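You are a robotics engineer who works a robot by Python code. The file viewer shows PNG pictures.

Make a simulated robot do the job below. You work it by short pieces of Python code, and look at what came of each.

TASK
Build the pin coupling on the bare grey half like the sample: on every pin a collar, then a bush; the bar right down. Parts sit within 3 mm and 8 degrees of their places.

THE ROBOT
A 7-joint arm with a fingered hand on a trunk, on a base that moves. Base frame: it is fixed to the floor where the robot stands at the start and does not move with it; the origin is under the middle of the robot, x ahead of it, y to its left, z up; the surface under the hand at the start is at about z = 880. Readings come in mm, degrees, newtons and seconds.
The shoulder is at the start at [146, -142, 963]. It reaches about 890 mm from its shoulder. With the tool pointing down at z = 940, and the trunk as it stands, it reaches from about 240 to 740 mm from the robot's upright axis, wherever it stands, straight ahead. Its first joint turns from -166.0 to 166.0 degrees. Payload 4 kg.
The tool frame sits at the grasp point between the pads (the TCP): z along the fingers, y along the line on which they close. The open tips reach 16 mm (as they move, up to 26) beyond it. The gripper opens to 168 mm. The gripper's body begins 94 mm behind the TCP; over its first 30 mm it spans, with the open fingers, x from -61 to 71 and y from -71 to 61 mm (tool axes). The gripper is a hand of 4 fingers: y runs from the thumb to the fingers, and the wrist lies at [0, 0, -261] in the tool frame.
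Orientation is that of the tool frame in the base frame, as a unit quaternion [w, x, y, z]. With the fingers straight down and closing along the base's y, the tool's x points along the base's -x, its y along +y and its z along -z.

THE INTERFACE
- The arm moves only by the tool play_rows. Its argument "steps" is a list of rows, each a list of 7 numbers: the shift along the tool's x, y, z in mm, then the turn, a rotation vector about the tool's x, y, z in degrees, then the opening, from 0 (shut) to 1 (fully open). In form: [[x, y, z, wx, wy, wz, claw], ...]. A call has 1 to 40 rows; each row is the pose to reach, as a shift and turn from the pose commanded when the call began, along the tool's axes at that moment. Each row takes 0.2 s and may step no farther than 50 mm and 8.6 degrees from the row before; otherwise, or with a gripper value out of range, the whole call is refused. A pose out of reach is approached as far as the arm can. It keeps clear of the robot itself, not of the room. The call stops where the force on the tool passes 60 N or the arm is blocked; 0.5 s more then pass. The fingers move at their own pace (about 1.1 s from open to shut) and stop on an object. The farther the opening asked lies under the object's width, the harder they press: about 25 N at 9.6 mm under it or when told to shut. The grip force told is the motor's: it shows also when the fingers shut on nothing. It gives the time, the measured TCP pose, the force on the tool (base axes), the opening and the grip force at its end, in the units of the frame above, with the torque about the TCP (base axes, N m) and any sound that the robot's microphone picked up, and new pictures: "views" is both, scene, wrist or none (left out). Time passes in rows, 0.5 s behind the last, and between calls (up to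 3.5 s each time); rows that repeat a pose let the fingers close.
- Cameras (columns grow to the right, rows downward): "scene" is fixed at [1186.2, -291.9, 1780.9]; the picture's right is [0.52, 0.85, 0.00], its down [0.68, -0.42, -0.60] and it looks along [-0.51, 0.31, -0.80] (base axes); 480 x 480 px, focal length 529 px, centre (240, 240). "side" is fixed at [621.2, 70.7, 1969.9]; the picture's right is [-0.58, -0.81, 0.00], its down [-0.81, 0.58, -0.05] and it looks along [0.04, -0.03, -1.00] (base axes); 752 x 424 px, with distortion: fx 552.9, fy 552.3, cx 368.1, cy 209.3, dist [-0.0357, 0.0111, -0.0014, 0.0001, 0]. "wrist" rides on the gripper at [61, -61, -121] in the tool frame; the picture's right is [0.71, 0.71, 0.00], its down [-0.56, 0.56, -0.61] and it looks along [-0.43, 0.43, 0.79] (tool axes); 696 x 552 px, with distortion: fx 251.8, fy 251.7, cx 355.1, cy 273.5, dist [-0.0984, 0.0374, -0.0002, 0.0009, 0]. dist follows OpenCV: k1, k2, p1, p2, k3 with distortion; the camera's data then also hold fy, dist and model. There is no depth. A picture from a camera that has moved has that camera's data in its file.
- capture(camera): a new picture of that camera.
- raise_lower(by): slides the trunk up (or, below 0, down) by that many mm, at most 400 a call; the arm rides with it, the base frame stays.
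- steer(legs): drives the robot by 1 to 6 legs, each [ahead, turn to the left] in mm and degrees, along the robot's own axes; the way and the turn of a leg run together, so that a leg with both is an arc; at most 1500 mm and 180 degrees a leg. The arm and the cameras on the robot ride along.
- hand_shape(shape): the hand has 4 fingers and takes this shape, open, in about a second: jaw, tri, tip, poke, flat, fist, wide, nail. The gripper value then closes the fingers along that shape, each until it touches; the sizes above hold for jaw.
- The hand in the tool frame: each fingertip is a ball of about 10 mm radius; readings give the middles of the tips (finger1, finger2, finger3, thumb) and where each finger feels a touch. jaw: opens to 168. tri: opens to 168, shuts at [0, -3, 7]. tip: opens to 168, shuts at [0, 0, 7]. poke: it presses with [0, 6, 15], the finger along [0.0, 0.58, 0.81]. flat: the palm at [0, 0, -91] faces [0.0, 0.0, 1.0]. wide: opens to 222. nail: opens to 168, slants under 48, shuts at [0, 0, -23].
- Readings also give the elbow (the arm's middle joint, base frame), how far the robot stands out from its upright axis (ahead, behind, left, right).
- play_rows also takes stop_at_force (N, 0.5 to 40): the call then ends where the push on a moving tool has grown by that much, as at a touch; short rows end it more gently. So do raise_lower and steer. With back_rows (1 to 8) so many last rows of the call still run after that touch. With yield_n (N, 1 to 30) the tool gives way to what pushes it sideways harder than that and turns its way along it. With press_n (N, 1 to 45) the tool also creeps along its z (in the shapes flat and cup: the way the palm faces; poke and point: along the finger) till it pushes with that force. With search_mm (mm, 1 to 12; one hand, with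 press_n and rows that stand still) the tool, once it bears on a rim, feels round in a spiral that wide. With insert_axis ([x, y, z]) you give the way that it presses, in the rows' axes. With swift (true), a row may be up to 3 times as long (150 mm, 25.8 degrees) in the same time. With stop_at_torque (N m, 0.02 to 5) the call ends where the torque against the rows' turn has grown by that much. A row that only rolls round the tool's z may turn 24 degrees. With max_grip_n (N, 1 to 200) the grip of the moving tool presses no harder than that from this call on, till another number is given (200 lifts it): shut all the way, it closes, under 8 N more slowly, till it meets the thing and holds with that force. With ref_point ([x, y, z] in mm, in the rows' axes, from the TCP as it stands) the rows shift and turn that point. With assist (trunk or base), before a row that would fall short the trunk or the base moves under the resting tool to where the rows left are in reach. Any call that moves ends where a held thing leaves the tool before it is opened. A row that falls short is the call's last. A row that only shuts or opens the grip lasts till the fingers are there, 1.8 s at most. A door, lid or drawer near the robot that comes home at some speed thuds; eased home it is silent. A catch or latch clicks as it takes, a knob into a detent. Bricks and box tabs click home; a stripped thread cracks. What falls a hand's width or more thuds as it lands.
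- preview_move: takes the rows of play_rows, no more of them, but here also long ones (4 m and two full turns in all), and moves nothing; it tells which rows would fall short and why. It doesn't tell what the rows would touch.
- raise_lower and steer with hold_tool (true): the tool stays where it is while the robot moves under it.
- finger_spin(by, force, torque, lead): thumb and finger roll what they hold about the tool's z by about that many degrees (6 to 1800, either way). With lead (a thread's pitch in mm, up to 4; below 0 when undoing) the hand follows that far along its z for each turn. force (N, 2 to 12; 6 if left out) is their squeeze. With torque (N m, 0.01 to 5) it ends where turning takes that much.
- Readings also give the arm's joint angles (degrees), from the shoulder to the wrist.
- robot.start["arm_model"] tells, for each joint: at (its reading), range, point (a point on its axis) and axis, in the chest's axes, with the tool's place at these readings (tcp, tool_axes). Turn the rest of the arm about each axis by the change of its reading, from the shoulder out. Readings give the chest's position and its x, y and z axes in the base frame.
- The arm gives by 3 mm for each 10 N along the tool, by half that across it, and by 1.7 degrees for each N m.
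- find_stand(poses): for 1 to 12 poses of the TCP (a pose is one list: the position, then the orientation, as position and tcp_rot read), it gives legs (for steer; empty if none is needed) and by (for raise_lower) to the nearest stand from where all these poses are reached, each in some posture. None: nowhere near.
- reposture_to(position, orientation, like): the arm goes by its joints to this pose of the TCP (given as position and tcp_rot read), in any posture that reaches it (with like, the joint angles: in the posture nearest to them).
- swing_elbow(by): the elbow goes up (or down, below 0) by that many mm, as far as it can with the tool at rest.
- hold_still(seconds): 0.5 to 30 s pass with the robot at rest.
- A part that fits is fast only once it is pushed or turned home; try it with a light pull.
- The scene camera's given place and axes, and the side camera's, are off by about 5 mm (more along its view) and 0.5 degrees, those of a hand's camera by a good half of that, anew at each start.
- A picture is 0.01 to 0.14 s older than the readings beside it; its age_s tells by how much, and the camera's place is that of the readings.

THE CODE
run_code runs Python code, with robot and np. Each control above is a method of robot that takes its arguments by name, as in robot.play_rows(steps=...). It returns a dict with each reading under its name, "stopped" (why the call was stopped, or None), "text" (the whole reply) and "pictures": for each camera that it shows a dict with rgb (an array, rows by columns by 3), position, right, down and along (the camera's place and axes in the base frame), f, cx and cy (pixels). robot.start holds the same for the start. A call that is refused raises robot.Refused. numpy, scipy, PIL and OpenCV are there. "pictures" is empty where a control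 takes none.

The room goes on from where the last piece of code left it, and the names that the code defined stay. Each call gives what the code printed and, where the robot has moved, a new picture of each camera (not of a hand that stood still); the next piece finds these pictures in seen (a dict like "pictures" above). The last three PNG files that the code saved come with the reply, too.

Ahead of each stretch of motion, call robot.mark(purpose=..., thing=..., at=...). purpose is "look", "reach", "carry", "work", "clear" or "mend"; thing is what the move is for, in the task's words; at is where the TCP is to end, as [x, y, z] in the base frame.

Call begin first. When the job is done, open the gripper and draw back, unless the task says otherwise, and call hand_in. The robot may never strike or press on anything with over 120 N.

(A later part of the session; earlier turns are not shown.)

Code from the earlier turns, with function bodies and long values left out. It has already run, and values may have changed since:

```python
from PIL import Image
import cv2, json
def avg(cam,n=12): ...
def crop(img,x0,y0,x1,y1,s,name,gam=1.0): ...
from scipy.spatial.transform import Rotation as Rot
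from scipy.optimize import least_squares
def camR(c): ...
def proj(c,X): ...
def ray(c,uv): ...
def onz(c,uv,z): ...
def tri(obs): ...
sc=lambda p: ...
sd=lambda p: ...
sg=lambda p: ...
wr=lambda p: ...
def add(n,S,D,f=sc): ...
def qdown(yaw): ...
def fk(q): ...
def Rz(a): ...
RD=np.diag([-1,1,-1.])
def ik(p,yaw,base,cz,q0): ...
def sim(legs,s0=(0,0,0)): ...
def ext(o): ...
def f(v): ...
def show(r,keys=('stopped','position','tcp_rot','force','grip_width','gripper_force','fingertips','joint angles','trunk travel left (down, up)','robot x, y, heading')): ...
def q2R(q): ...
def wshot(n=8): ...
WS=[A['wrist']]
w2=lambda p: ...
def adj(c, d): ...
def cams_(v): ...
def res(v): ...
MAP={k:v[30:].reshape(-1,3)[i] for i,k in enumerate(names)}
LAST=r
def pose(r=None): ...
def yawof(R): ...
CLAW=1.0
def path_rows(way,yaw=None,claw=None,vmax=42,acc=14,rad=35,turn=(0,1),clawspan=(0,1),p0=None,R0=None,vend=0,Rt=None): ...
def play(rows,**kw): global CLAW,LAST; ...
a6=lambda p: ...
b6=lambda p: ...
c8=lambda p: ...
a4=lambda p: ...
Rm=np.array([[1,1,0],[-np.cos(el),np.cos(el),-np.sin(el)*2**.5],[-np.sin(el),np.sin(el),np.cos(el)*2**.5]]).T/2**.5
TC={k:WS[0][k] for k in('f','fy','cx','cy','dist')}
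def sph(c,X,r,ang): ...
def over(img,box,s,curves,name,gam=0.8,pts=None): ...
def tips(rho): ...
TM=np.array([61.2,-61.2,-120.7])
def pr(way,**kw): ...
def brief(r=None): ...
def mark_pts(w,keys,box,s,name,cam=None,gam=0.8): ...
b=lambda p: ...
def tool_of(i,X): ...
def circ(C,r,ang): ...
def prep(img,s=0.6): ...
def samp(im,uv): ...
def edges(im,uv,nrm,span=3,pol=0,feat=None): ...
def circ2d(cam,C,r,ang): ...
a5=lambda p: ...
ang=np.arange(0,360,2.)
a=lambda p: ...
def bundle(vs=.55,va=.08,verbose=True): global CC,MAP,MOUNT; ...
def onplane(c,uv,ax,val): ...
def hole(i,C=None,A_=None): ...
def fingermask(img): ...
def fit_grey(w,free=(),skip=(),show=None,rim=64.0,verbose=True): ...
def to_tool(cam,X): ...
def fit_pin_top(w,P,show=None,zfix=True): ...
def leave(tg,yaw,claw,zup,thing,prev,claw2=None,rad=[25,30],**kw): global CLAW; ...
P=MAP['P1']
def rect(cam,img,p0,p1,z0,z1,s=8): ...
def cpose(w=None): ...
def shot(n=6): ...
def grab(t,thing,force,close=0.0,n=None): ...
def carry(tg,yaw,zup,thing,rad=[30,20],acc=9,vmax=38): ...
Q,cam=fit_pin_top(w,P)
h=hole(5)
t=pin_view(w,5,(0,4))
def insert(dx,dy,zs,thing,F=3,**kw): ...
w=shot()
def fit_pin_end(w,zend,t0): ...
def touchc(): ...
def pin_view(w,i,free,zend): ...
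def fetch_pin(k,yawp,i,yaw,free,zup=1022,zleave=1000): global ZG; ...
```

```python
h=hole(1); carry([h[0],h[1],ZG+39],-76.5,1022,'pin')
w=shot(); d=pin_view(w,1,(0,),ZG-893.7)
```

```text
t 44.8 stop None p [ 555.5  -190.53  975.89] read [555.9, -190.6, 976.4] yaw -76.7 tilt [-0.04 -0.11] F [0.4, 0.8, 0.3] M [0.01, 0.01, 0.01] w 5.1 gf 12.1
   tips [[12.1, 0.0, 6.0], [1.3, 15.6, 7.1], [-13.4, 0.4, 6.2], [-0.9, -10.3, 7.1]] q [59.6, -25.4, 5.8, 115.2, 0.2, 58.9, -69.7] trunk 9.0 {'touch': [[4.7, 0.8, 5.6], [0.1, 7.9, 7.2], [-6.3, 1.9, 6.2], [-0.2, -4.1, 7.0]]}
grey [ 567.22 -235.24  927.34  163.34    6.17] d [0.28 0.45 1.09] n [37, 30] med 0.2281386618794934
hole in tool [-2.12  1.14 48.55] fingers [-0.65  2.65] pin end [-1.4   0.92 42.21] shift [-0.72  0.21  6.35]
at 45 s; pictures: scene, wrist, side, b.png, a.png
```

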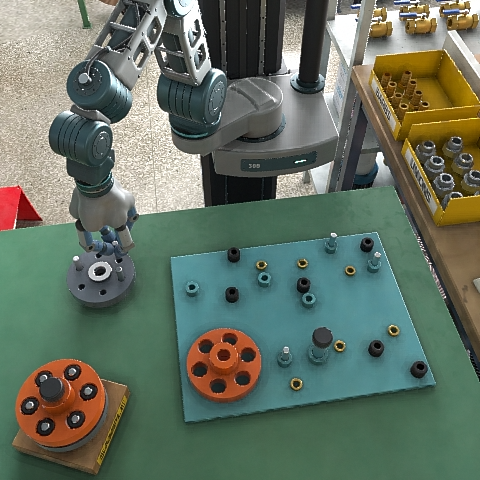

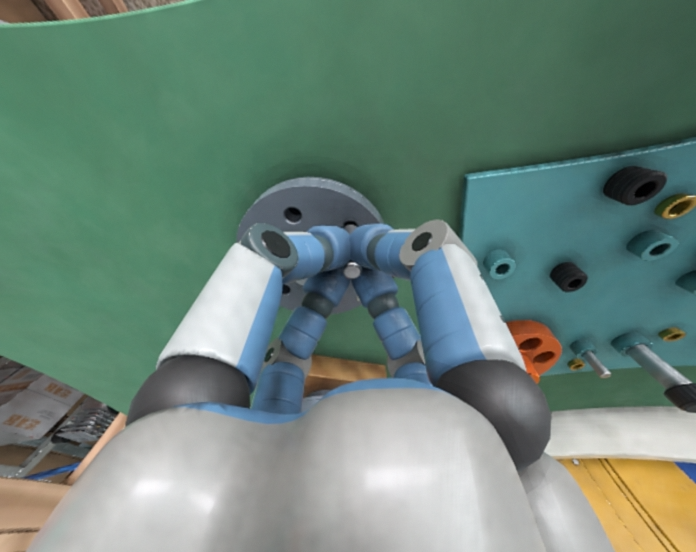

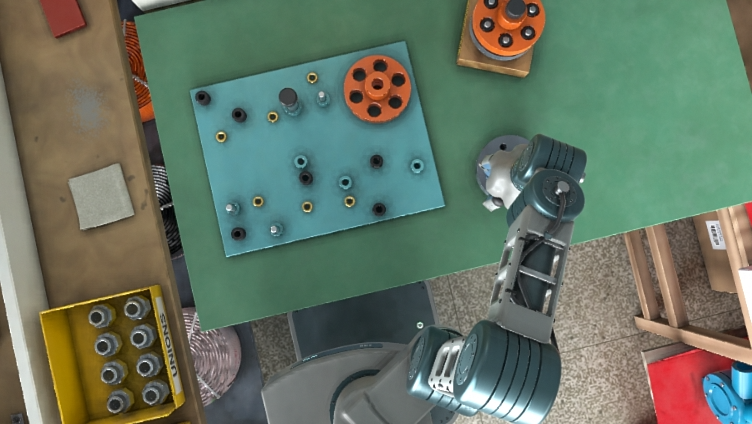

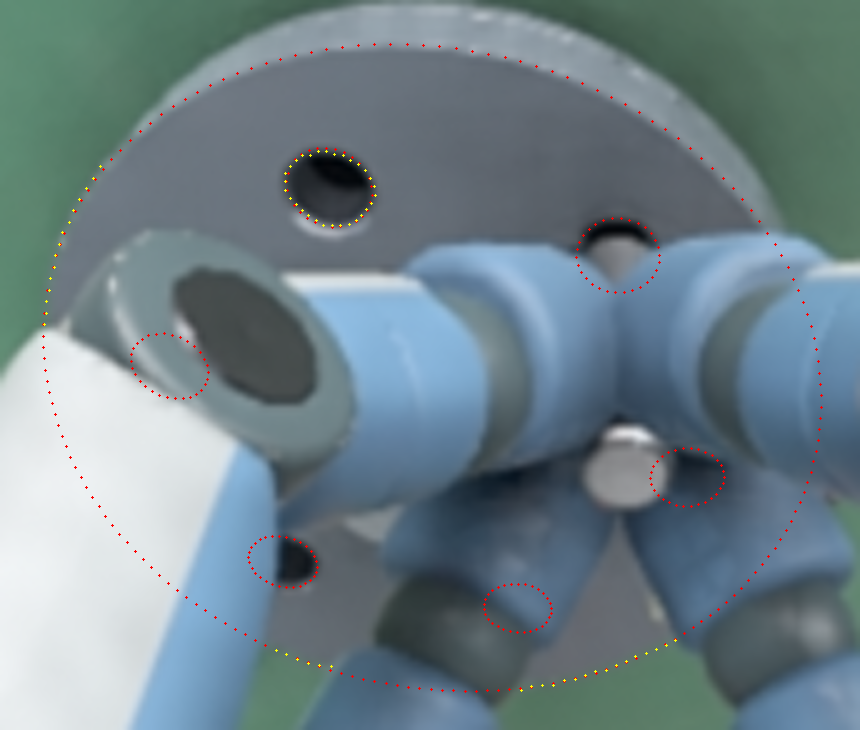

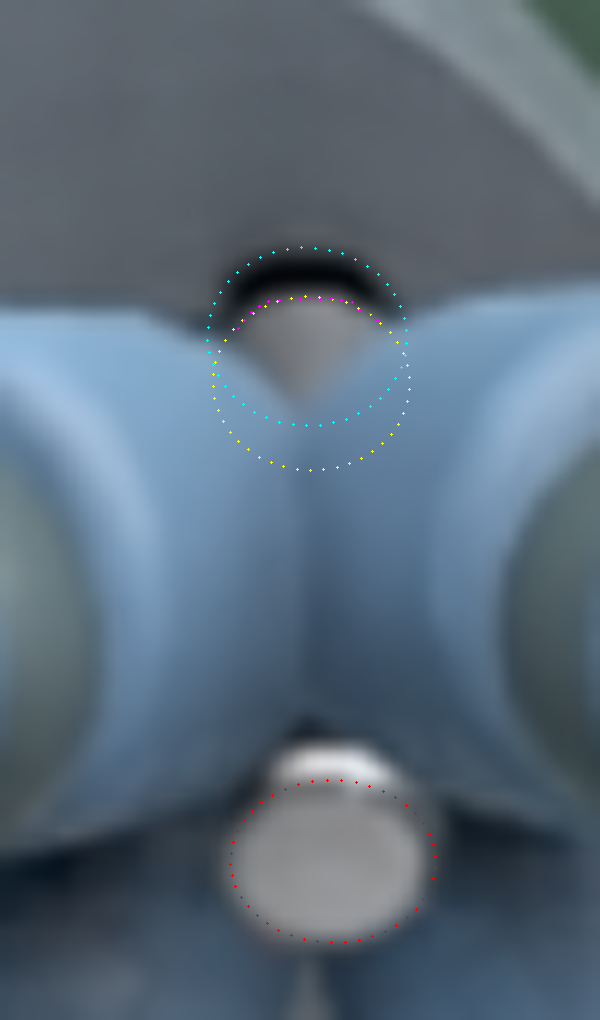

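```python
def fetch_pin(k,yawp,i,yaw,free,zup=1022,zleave=1000):
    global ZG
    P=MAP[k]; leave([P[0],P[1],953],yawp,0.17,zleave,'pin','pin')
    w=shot(); Q,cam=fit_pin_top(w,P); t=to_tool(cam,Q); print('pin in tool',t,Q-P); assert np.linalg.norm(t[:2])<4.5
    z0=cpose()[0][2]; grab(t+[0.5,-1.2,4.8],'pin',12); ZG=(cpose()[0][2]+z0-t[2]-4.8)/2
    assert len(LAST.get('touch',[]))==4 and np.abs(touchc()[1][:2]).max()<4
    h=hole(i)-(Rz(yaw)@RD@np.r_[touchc()[0]*.6,0]); carry([h[0],h[1],ZG+39],yaw,zup,'pin')
    w=shot(); return pin_view(w,i,free,ZG-893.7)
def seat_pin(d):
    insert(d[0],d[1],[2,5,8,12,16,19,21,23,25,27],'pin'); z=cpose()[0][2]; print('seat',z-ZG)
    assert LAST['stopped'] and 14<z-ZG<17.6
seat_pin(d)
d=fetch_pin('P3',-76.5,4,-76.5,(0,3))
```

```text
t 47.3 stop stopped in row 10: the force on the tool changed by as much as was asked; the commanded pose now lies on the row's line, as far along as the tool got p [ 554.77 -191.55  953.01] read [554.9, -191.9, 953.4] yaw -76.7 tilt [ 0.05 -0.09] F [0.4, 0.2, 1.4] M [0.0, -0.01, -0.01] w 5.5 gf 11.7
   tips [[12.1, 0.0, 6.0], [1.3, 15.6, 7.1], [-13.4, 0.4, 6.2], [-0.9, -10.3, 7.1]] q [59.6, -25.3, 8.3, 117.1, 0.1, 54.5, -69.8] trunk 9.0 {'touch': [[5.2, 0.6, 6.0], [0.2, 8.8, 6.9], [-6.2, 1.0, 5.9], [0.3, -4.1, 6.7]], 'stopped in row 10': "the force on the tool changed by as much as was asked; the commanded pose now lies on the row's line, as far along as the tool got"}
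went 22.882000901533843
seat 16.103283906592537
t 48.5 stop None p [ 554.68 -191.6   952.74] read [554.8, -192.0, 953.1] yaw -76.8 tilt [-0.03 -0.1 ] F [0.6, -1.2, 0.6] M [0.02, -0.03, 0.02] w 28.3 gf 0.0
   tips [[23.8, -0.3, 6.2], [0.3, 23.7, 7.5], [-24.1, -0.7, 5.9], [-0.2, -23.5, 6.8]] q [59.6, -25.3, 8.3, 117.1, 0.2, 54.5, -69.8] trunk 9.0 {'mean force': [0.08, 0.08, 0.62]}
t 52.1 stop None p [733.36 194.88 951.21] read [733.0, 194.9, 950.8] yaw -76.4 tilt [ 0.05 -0.01] F [0.7, -1.1, 0.7] M [0.01, -0.04, 0.0] w 28.3 gf 0.0
   tips [[23.8, -0.3, 6.2], [0.3, 23.7, 7.5], [-24.1, -0.7, 5.9], [-0.2, -23.5, 6.8]] q [9.9, -40.8, -8.6, 136.6, 0.0, 51.9, -4.8] trunk 9.0 {}
pin in tool [3.4  0.32 9.54] [0.94 3.22 0.  ]
t 54.3 stop None p [730.04 199.17 939.13] read [730.1, 199.3, 939.1] yaw -76.3 tilt [0.02 0.05] F [0.5, -0.6, 0.5] M [-0.01, -0.01, 0.02] w 6.2 gf 8.5
   tips [[11.8, 0.1, 6.0], [0.1, 15.2, 7.8], [-14.2, 0.3, 7.0], [-0.9, -11.0, 6.7]] q [9.4, -41.0, -7.3, 138.4, 0.0, 48.8, -4.1] trunk 9.0 {'touch': [[4.1, 0.5, 6.1], [-1.2, 7.4, 6.9], [-6.5, 0.0, 6.0], [0.6, -4.8, 7.2]]}
t 59.1 stop None p [ 575.35 -278.25  977.44] read [575.8, -279.0, 978.6] yaw -76.3 tilt [ 0.05 -0.01] F [-0.2, 0.3, -0.5] M [0.0, 0.0, 0.0] w 3.7 gf 8.0
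   tips [[10.3, -0.4, 6.5], [0.1, 15.2, 7.8], [-14.2, 0.3, 7.0], [-0.6, -9.8, 6.5]] q [56.4, -16.4, 22.5, 92.1, -0.1, 65.4, -75.6] trunk 9.0 {'touch': [[3.8, 2.2, 6.5], [-0.3, 7.8, 7.7], [-6.8, 1.4, 7.0], [-0.8, -3.7, 7.5]]}
grey [ 566.66 -236.2   926.81  163.07    6.43] d [-0.28 -0.51  0.55] n [115, 30, 0] med 0.17799734055961053
hole in tool [-1.06  0.99 50.64] fingers [-1.95  2.7 ] pin end [-1.58  1.64 43.29] shift [ 0.51 -0.65  7.34]
at 59 s; pictures: scene, wrist, side, b.png, a.png
```

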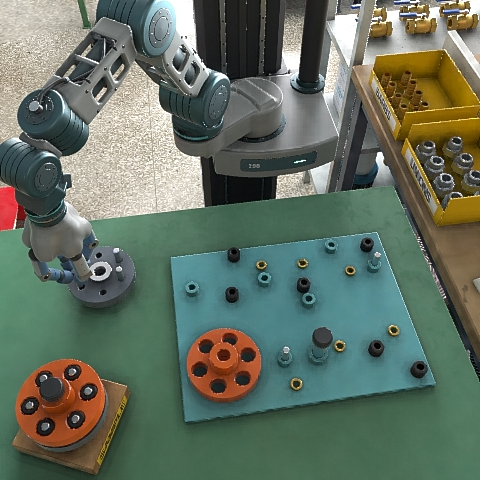

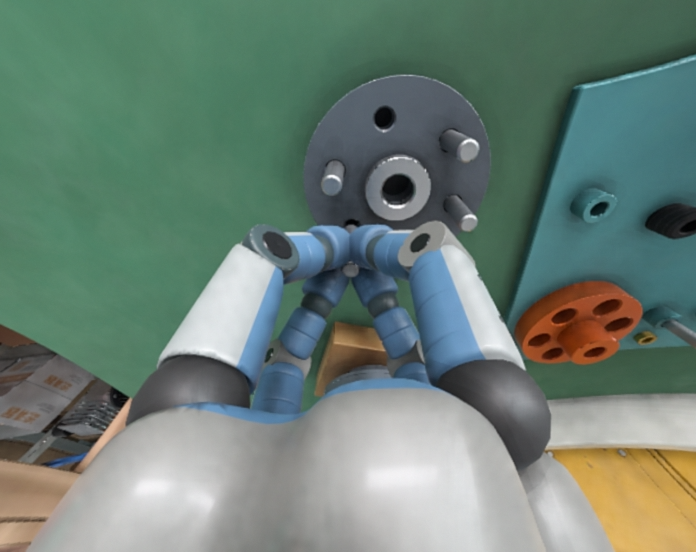

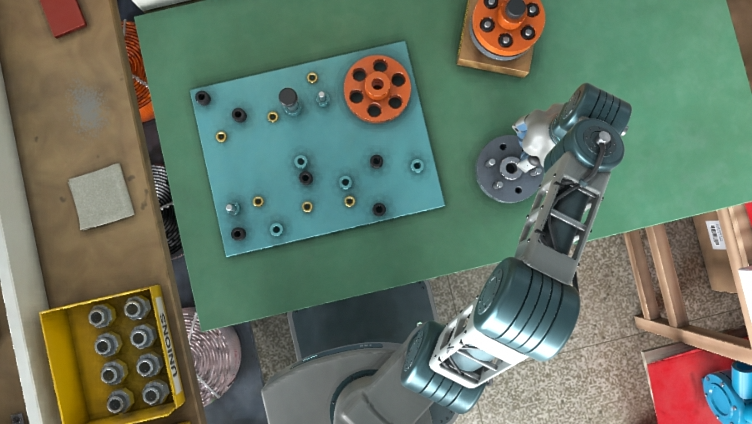

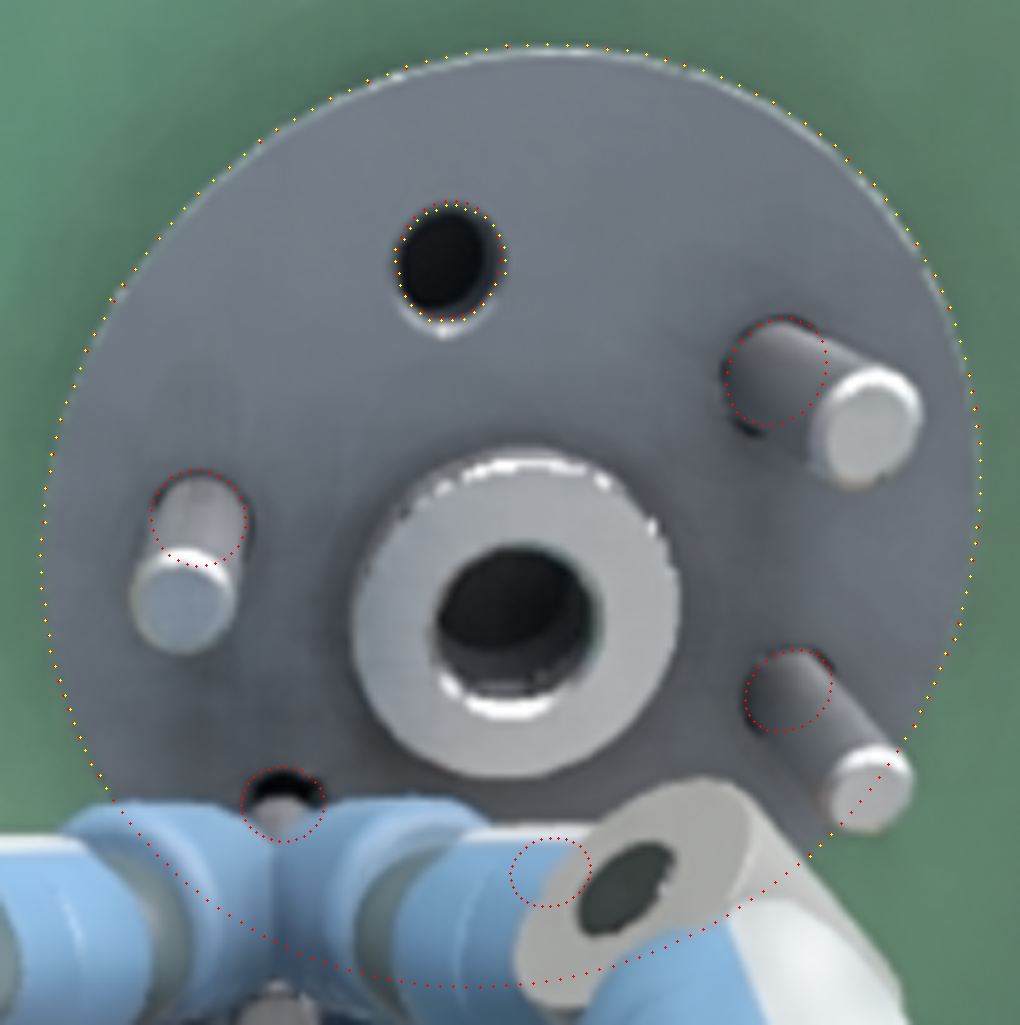

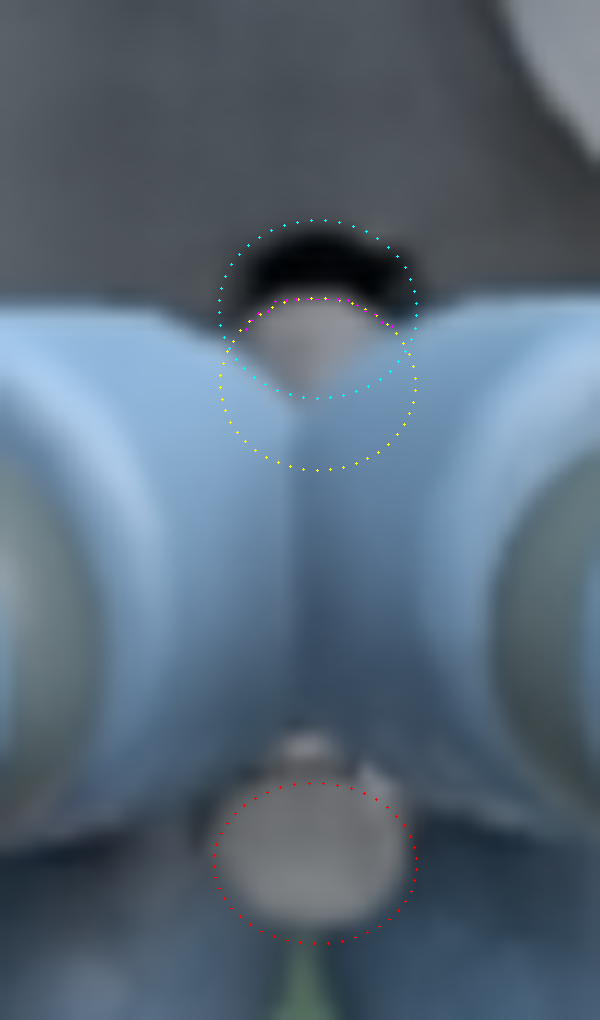

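```python
ZG+=0.5
seat_pin([0.4,-0.5])
MAP['P4']=MAP['P4']+[1.5,3,0]
d=fetch_pin('P4',-16.5,0,-16.5,(3,))
```

```text
t 61.5 stop stopped in row 10: the force on the tool changed by as much as was asked; the commanded pose now lies on the row's line, as far along as the tool got p [ 575.35 -278.79  955.49] read [575.1, -278.9, 955.7] yaw -76.4 tilt [0.04 0.06] F [0.4, 0.8, -0.5] M [-0.01, -0.02, -0.02] w 4.6 gf 9.3
   tips [[10.3, -0.4, 6.5], [0.1, 15.2, 7.8], [-13.6, -0.3, 6.5], [-0.6, -9.8, 6.5]] q [56.5, -16.5, 24.1, 94.3, -0.2, 61.5, -75.6] trunk 9.0 {'touch': [[4.9, 1.9, 6.4], [-0.4, 8.0, 7.5], [-6.6, 0.6, 6.7], [-1.3, -2.7, 7.0]], 'stopped in row 10': "the force on the tool changed by as much as was asked; the commanded pose now lies on the row's line, as far along as the tool got"}
went 21.954334654584954
seat 16.993957456303974
t 62.6 stop None p [ 575.23 -278.81  955.48] read [575.0, -278.9, 955.7] yaw -76.4 tilt [0.03 0.06] F [-0.2, -0.9, 0.6] M [-0.01, 0.0, 0.02] w 29.4 gf 0.1
   tips [[22.9, -0.2, 5.4], [-0.6, 24.4, 5.7], [-23.8, 0.8, 6.7], [0.3, -24.0, 6.6]] q [56.5, -16.5, 24.1, 94.3, -0.1, 61.5, -75.6] trunk 9.0 {'mean force': [0.34, 0.16, 0.29]}
t 67.0 stop None p [816.27 242.56 950.68] read [816.4, 241.8, 950.5] yaw -16.7 tilt [-0.11 -0.03] F [0.3, -0.2, 0.6] M [-0.02, -0.01, -0.02] w 29.4 gf 0.1
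   tips [[22.9, -0.2, 5.4], [-0.6, 24.4, 5.7], [-23.8, 0.8, 6.7], [0.3, -24.0, 6.6]] q [8.5, -44.7, 9.7, 115.7, 0.0, 54.7, -59.2] trunk 9.0 {}
pin in tool [ 2.2  -0.35  9.03] [-0.37  0.25  0.  ]
t 69.3 stop None p [812.99 241.6  937.26] read [813.1, 241.9, 937.8] yaw -16.8 tilt [-0.08 -0.  ] F [-0.1, 0.5, 0.0] M [0.03, -0.02, 0.0] w 7.4 gf 7.9
   tips [[13.0, -0.6, 5.4], [-0.3, 14.3, 6.8], [-12.3, 0.4, 5.6], [0.5, -11.5, 5.3]] q [8.8, -45.1, 10.6, 117.7, 0.0, 51.7, -59.1] trunk 9.0 {'touch': [[5.4, 0.1, 5.7], [-0.5, 7.5, 7.1], [-5.5, 1.6, 6.6], [-0.7, -4.4, 6.3]]}
t 74.2 stop None p [ 524.83 -224.94  977.44] read [524.3, -225.4, 977.9] yaw -16.1 tilt [ 0.15 -0.27] F [1.1, 0.9, -0.4] M [-0.02, 0.0, -0.01] w 7.2 gf 7.9
   tips [[13.0, -0.6, 5.4], [-0.1, 14.2, 6.0], [-12.9, 0.0, 6.9], [0.5, -11.5, 5.3]] q [66.8, -28.3, 9.9, 109.6, 0.0, 60.2, -134.4] trunk 9.0 {'touch': [[6.2, -0.4, 5.8], [-0.3, 6.8, 6.9], [-5.4, 1.6, 6.6], [0.2, -3.5, 5.9]]}
grey [ 567.25 -236.72  926.37  165.12    5.6 ] d [ 0.31 -1.03  0.11] n [32, 29] med 0.17451491855779708
hole in tool [ 0.16 -0.29 51.07] fingers [0.05 1.35] pin end [-0.91  1.65 42.36] shift [ 1.07 -1.94  8.72]
at 74 s; pictures: scene, wrist, side, b.png, a.png
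```

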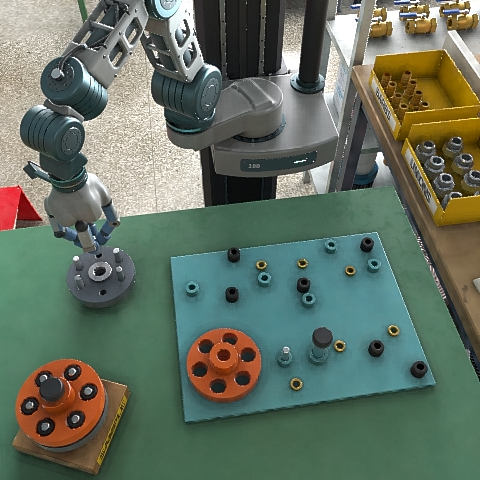

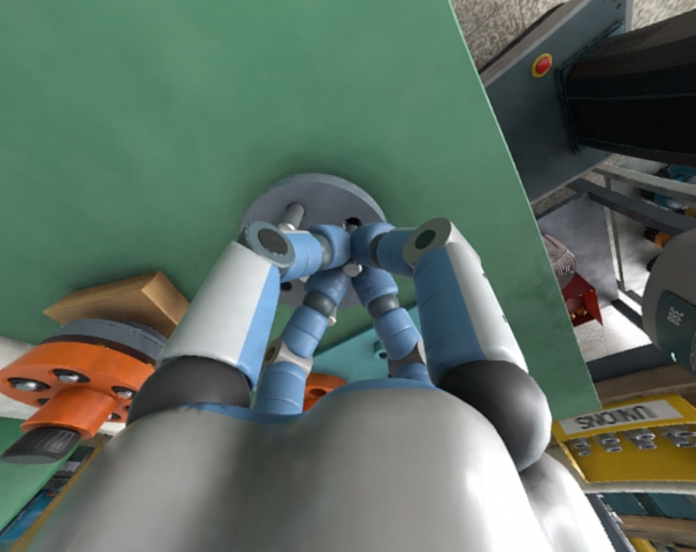

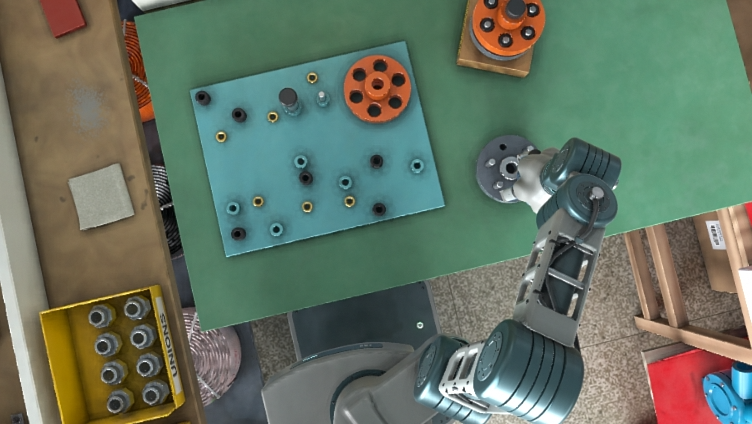

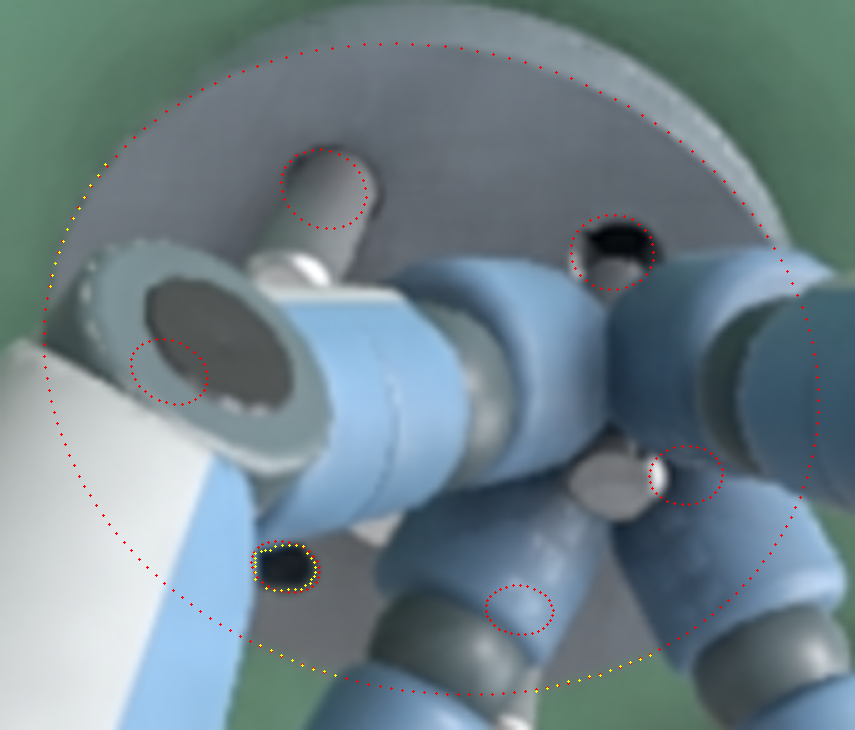

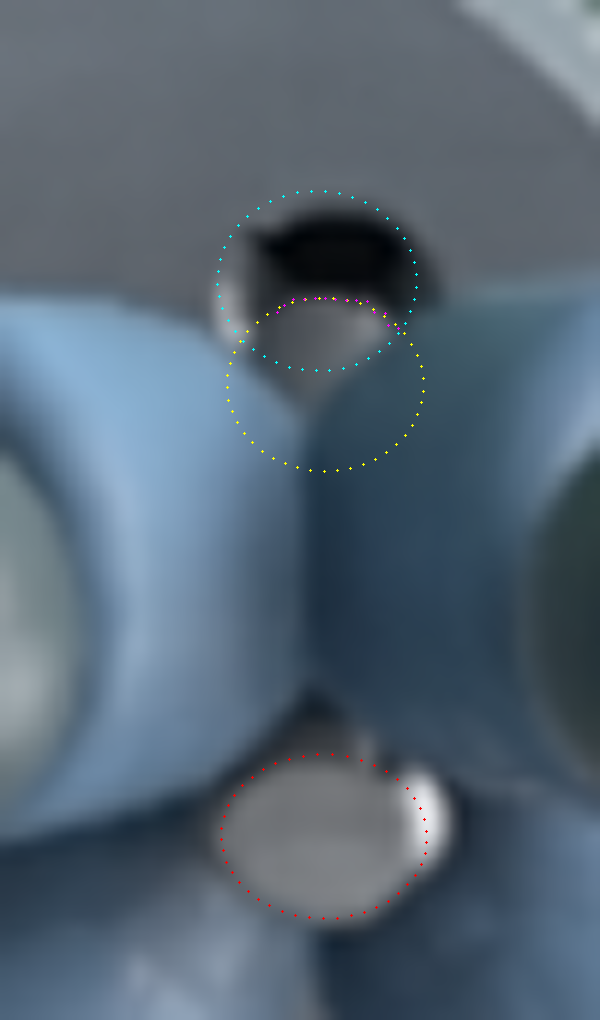

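```python
w=WS[-1]; d=pin_view(w,0,(),ZG-893.7)
```

```text
grey [ 566.76 -236.63  926.49  163.41    6.3 ] d [-0.17 -0.94  0.23] n [33] med 0.127722274589821
hole in tool [ 0.66  0.96 50.94] fingers [0.05 1.35] pin end [-0.91  1.65 42.36] shift [ 1.57 -0.68  8.59]
at 74 s; pictures: b.png, a.png
```

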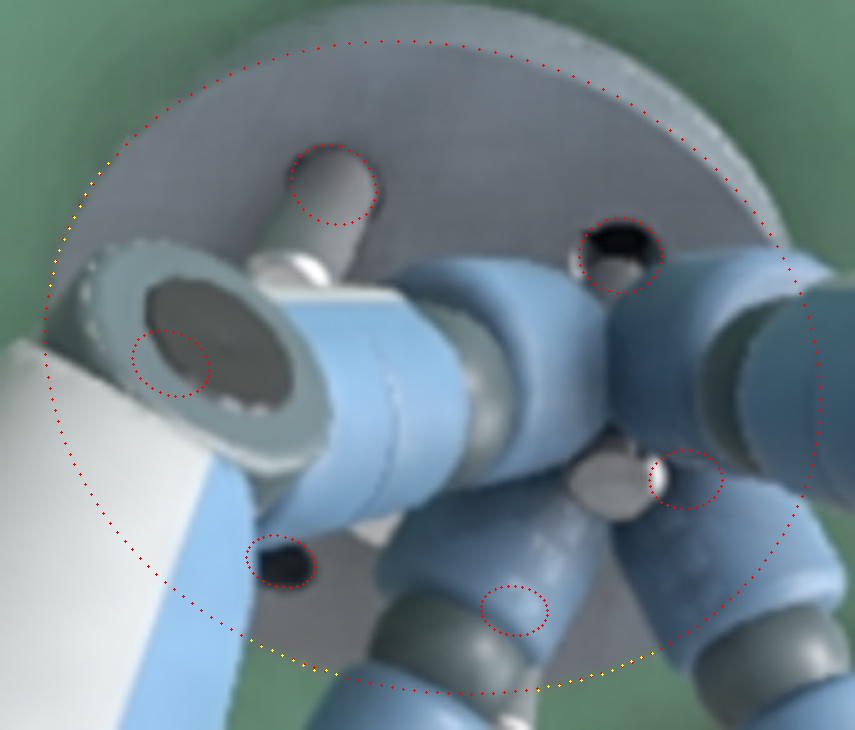

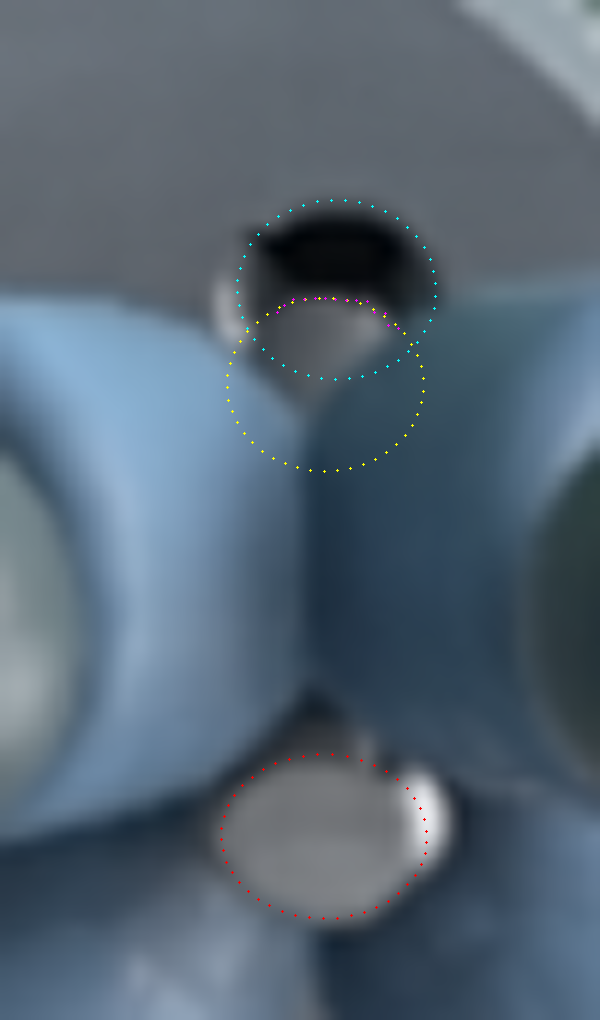

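```python
seat_pin([1.4,-0.6])
MAP['P5']=MAP['P5']+[1.5,0.7,0]
d=fetch_pin('P5',-67.5,3,-16.5,(),zleave=1005)
```

```text
t 76.8 stop stopped in row 10: the force on the tool changed by as much as was asked; the commanded pose now lies on the row's line, as far along as the tool got p [ 524.08 -225.31  952.95] read [523.8, -226.2, 954.1] yaw -16.2 tilt [ 0.21 -0.27] F [-0.5, 0.0, 0.6] M [0.05, 0.01, -0.01] w 7.7 gf 11.2
   tips [[13.0, -0.6, 5.4], [-0.1, 14.2, 6.0], [-11.9, -0.6, 6.2], [0.5, -11.5, 5.3]] q [67.0, -28.3, 12.2, 111.8, -0.1, 55.6, -134.5] trunk 10.0 {'touch': [[6.1, 0.8, 6.2], [-0.1, 8.0, 5.8], [-6.2, 1.0, 5.3], [0.1, -3.5, 5.9]], 'stopped in row 10': "the force on the tool changed by as much as was asked; the commanded pose now lies on the row's line, as far along as the tool got"}
went 24.493089445029455
seat 15.890444818687797
t 77.9 stop None p [ 523.92 -225.48  952.93] read [523.6, -226.4, 954.1] yaw -16.2 tilt [ 0.2  -0.28] F [-0.2, 0.0, -0.2] M [0.04, -0.01, 0.01] w 30.3 gf 0.1
   tips [[23.4, -0.3, 5.5], [-0.4, 24.3, 7.0], [-22.6, 0.2, 7.0], [-0.3, -23.8, 5.6]] q [67.0, -28.4, 12.2, 111.9, 0.0, 55.6, -134.5] trunk 10.0 {'mean force': [-0.31, 0.33, 0.11]}
t 81.6 stop None p [889.44 -25.25 953.24] read [889.7, -26.1, 953.6] yaw -67.8 tilt [-0.1  -0.02] F [-0.2, -0.4, -0.7] M [0.01, -0.04, -0.03] w 29.8 gf 0.1
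   tips [[23.9, 0.4, 7.0], [-0.4, 24.3, 7.0], [-22.6, 0.2, 7.0], [-0.3, -23.8, 5.6]] q [19.7, -20.9, 32.1, 82.2, 0.2, 65.8, -43.4] trunk 10.0 {}
pin in tool [ 2.4   0.84 11.6 ] [0.48 0.62 0.  ]
t 84.2 stop None p [889.16 -22.04 936.71] read [888.8, -21.5, 937.7] yaw -67.9 tilt [-0.1  -0.05] F [1.0, 0.3, -0.6] M [0.02, -0.03, -0.03] w 9.5 gf 11.8
   tips [[12.4, 0.2, 5.5], [0.0, 14.2, 6.6], [-13.0, -0.4, 5.9], [0.3, -12.4, 5.1]] q [19.8, -21.3, 32.8, 84.4, 0.1, 62.9, -42.8] trunk 10.0 {'touch': [[4.8, 1.5, 6.0], [-0.6, 7.2, 6.5], [-6.7, 1.5, 6.4], [-1.4, -5.0, 5.2]]}
t 88.2 stop None p [ 607.88 -249.82  975.88] read [608.0, -249.8, 976.1] yaw -16.6 tilt [-0.13  0.05] F [0.5, 0.0, -0.3] M [0.02, 0.02, -0.03] w 8.4 gf 12.0
   tips [[10.7, -0.5, 6.7], [0.0, 14.2, 6.6], [-13.0, -0.4, 5.9], [0.3, -12.4, 5.1]] q [57.1, -23.5, 21.3, 94.2, 0.1, 64.6, -129.2] trunk 10.0 {'touch': [[4.3, 0.8, 7.2], [-1.7, 7.1, 7.0], [-7.5, 0.8, 7.3], [-1.1, -5.3, 4.6]]}
grey [ 567.5  -236.18  927.5   163.41    6.3 ] d [ 0.56 -0.48  1.25] n [114] med 0.183637656691648
hole in tool [-1.52  1.54 48.37] fingers [-1.15  0.9 ] pin end [-0.89  0.42 42.08] shift [-0.62  1.12  6.3 ]
at 88 s; pictures: scene, wrist, side, b.png, a.png
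```

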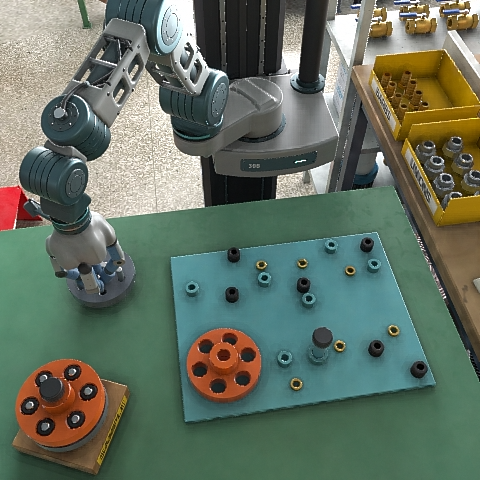

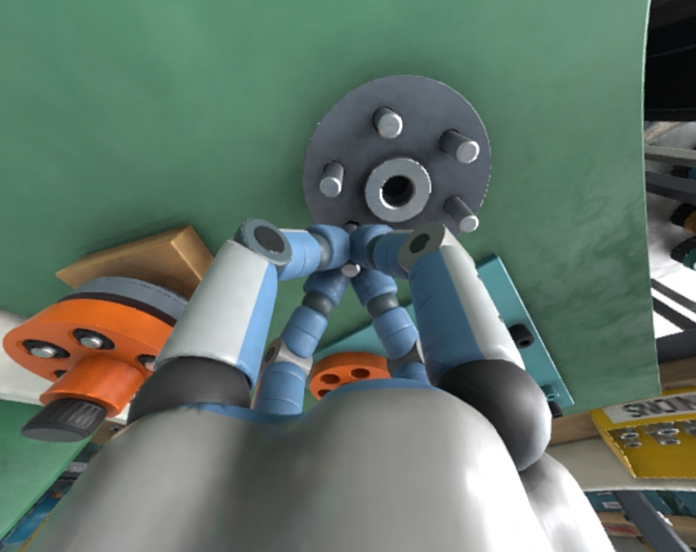

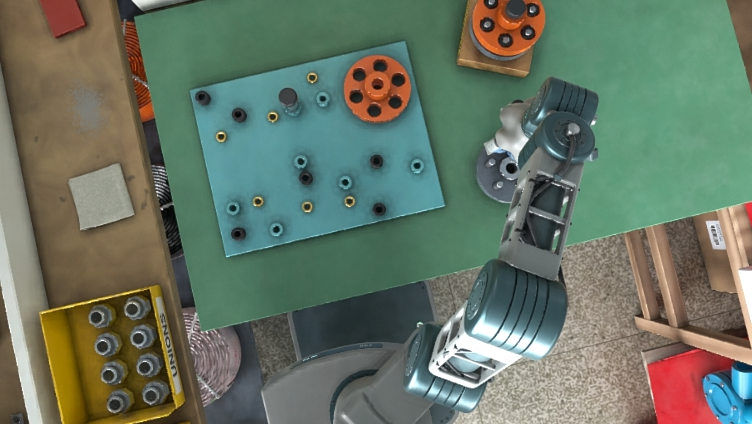

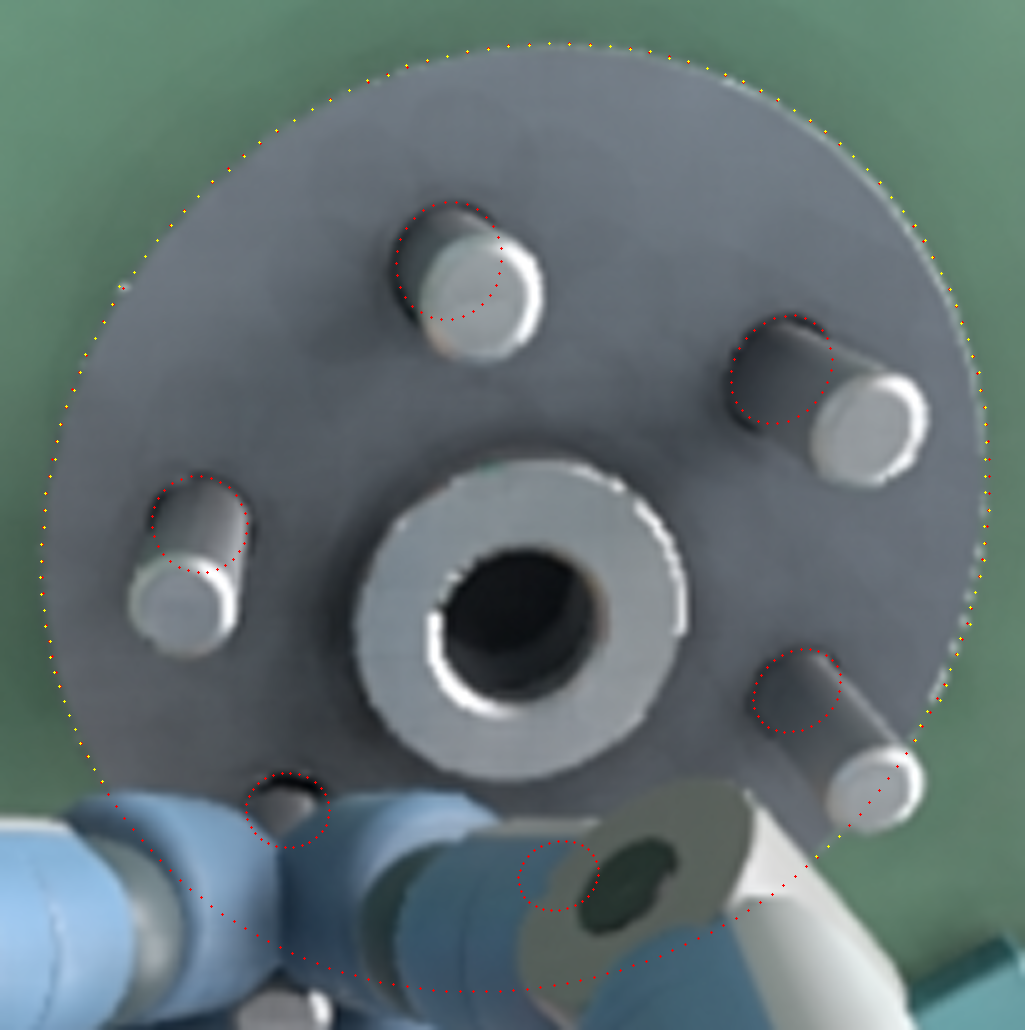

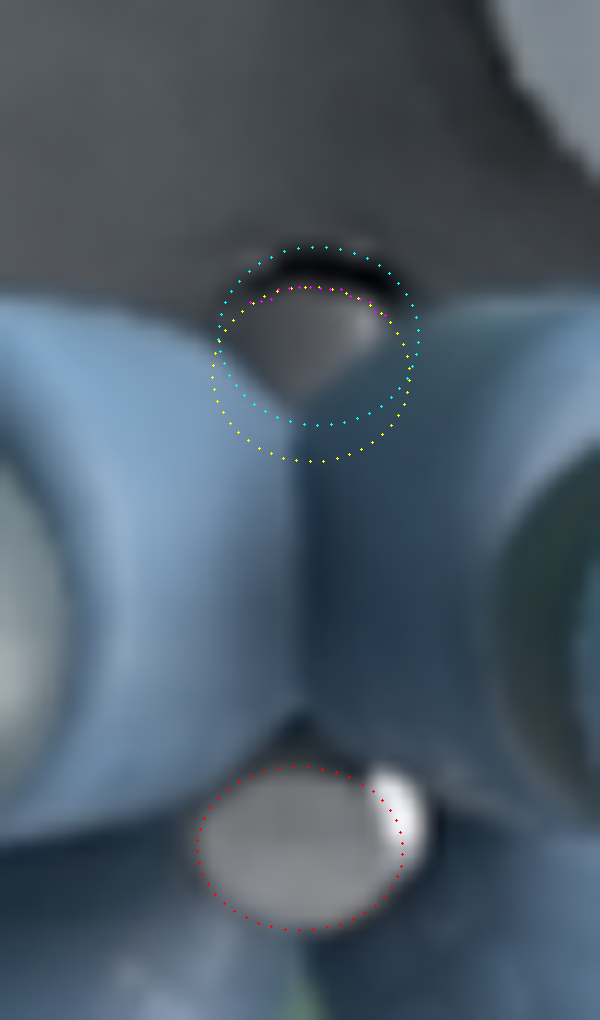

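```python
seat_pin([-0.5,0.9])
for i,w_ in enumerate(WS): print(i,w_['last']['position'],round(yawof(pose(w_['last'])[1])))
def sheet(items,s,name,half=22,cols=6,gam=0.8):
    tiles=[]
    for w_,u,curves,lab in items:
        x,y=int(u[0])-half,int(u[1])-half; img=np.pad(w_['rgb'],((60,60),(60,60),(0,0)))
        im=np.array(crop(img,x+60,y+60,x+60+2*half,y+60+2*half,s,None,gam))
        for cv,col in curves:
            for p in cv: cv2.circle(im,(int(round((p[0]-x)*s)),int(round((p[1]-y)*s))),1,col,-1)
        cv2.putText(im,lab,(3,14),0,0.5,(255,255,255),1); tiles.append(im)
    while len(tiles)%cols: tiles.append(np.zeros_like(tiles[0]))
    Image.fromarray(np.vstack([np.hstack(tiles[i:i+cols]) for i in range(0,len(tiles),cols)])).save(name)
it=[]
for i in (8,12,13,15,17,19):
    cam=adj(WS[i],MOUNT)
    for k in [f'C{j}' for j in range(6)]:
        u=proj(cam,MAP[k])[0]
        if 15<u[0]<680 and 15<u[1]<380 and (MAP[k]-cam['position'])@cam['along']>60: it.append((WS[i],u,[(proj(cam,circ(MAP[k],10,ang[::6])),(255,0,0))],f'{i} {k}'))
sheet(it,5,'a.png',26)
```

```text
t 90.6 stop stopped in row 10: the force on the tool changed by as much as was asked; the commanded pose now lies on the row's line, as far along as the tool got p [ 608.35 -249.01  954.03] read [608.7, -248.5, 954.3] yaw -16.6 tilt [-0.05  0.05] F [0.1, 0.5, 0.8] M [0.01, -0.01, -0.01] w 8.4 gf 11.9
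   tips [[10.7, -0.5, 6.7], [0.0, 14.2, 6.6], [-13.0, -0.4, 5.9], [0.3, -12.4, 5.1]] q [57.2, -23.8, 22.9, 96.5, 0.0, 60.7, -128.9] trunk 9.0 {'touch': [[5.5, 1.2, 6.9], [-1.2, 6.9, 7.4], [-7.6, 1.5, 7.2], [-1.2, -4.9, 6.2]], 'stopped in row 10': "the force on the tool changed by as much as was asked; the commanded pose now lies on the row's line, as far along as the tool got"}
went 21.856574501504383
seat 17.24728643768742
0 [425.8, -236.3, 1104.8] 0
1 [570.9, -99.4, 1160.4] -22
2 [599.1, -111.0, 1161.3] -22
3 [678.6, -96.7, 986.4] -47
4 [677.1, -94.7, 937.0] -47
5 [677.0, -94.7, 937.0] -47
6 [600.7, -205.6, 977.2] -47
7 [599.3, -206.9, 952.5] -47
8 [731.4, 32.8, 955.0] -47
9 [731.4, 32.8, 955.0] -47
10 [536.1, -264.6, 975.5] -47
11 [535.0, -268.5, 954.6] -47
12 [811.1, 82.5, 953.4] -76
13 [812.9, 84.2, 936.7] -76
14 [555.9, -190.6, 976.4] -77
15 [733.0, 194.9, 950.8] -76
16 [575.8, -279.0, 978.6] -76
17 [816.4, 241.8, 950.5] -17
18 [524.3, -225.4, 977.9] -16
19 [889.7, -26.1, 953.6] -68
20 [608.0, -249.8, 976.1] -17
at 91 s; pictures: scene, wrist, side, a.png
```

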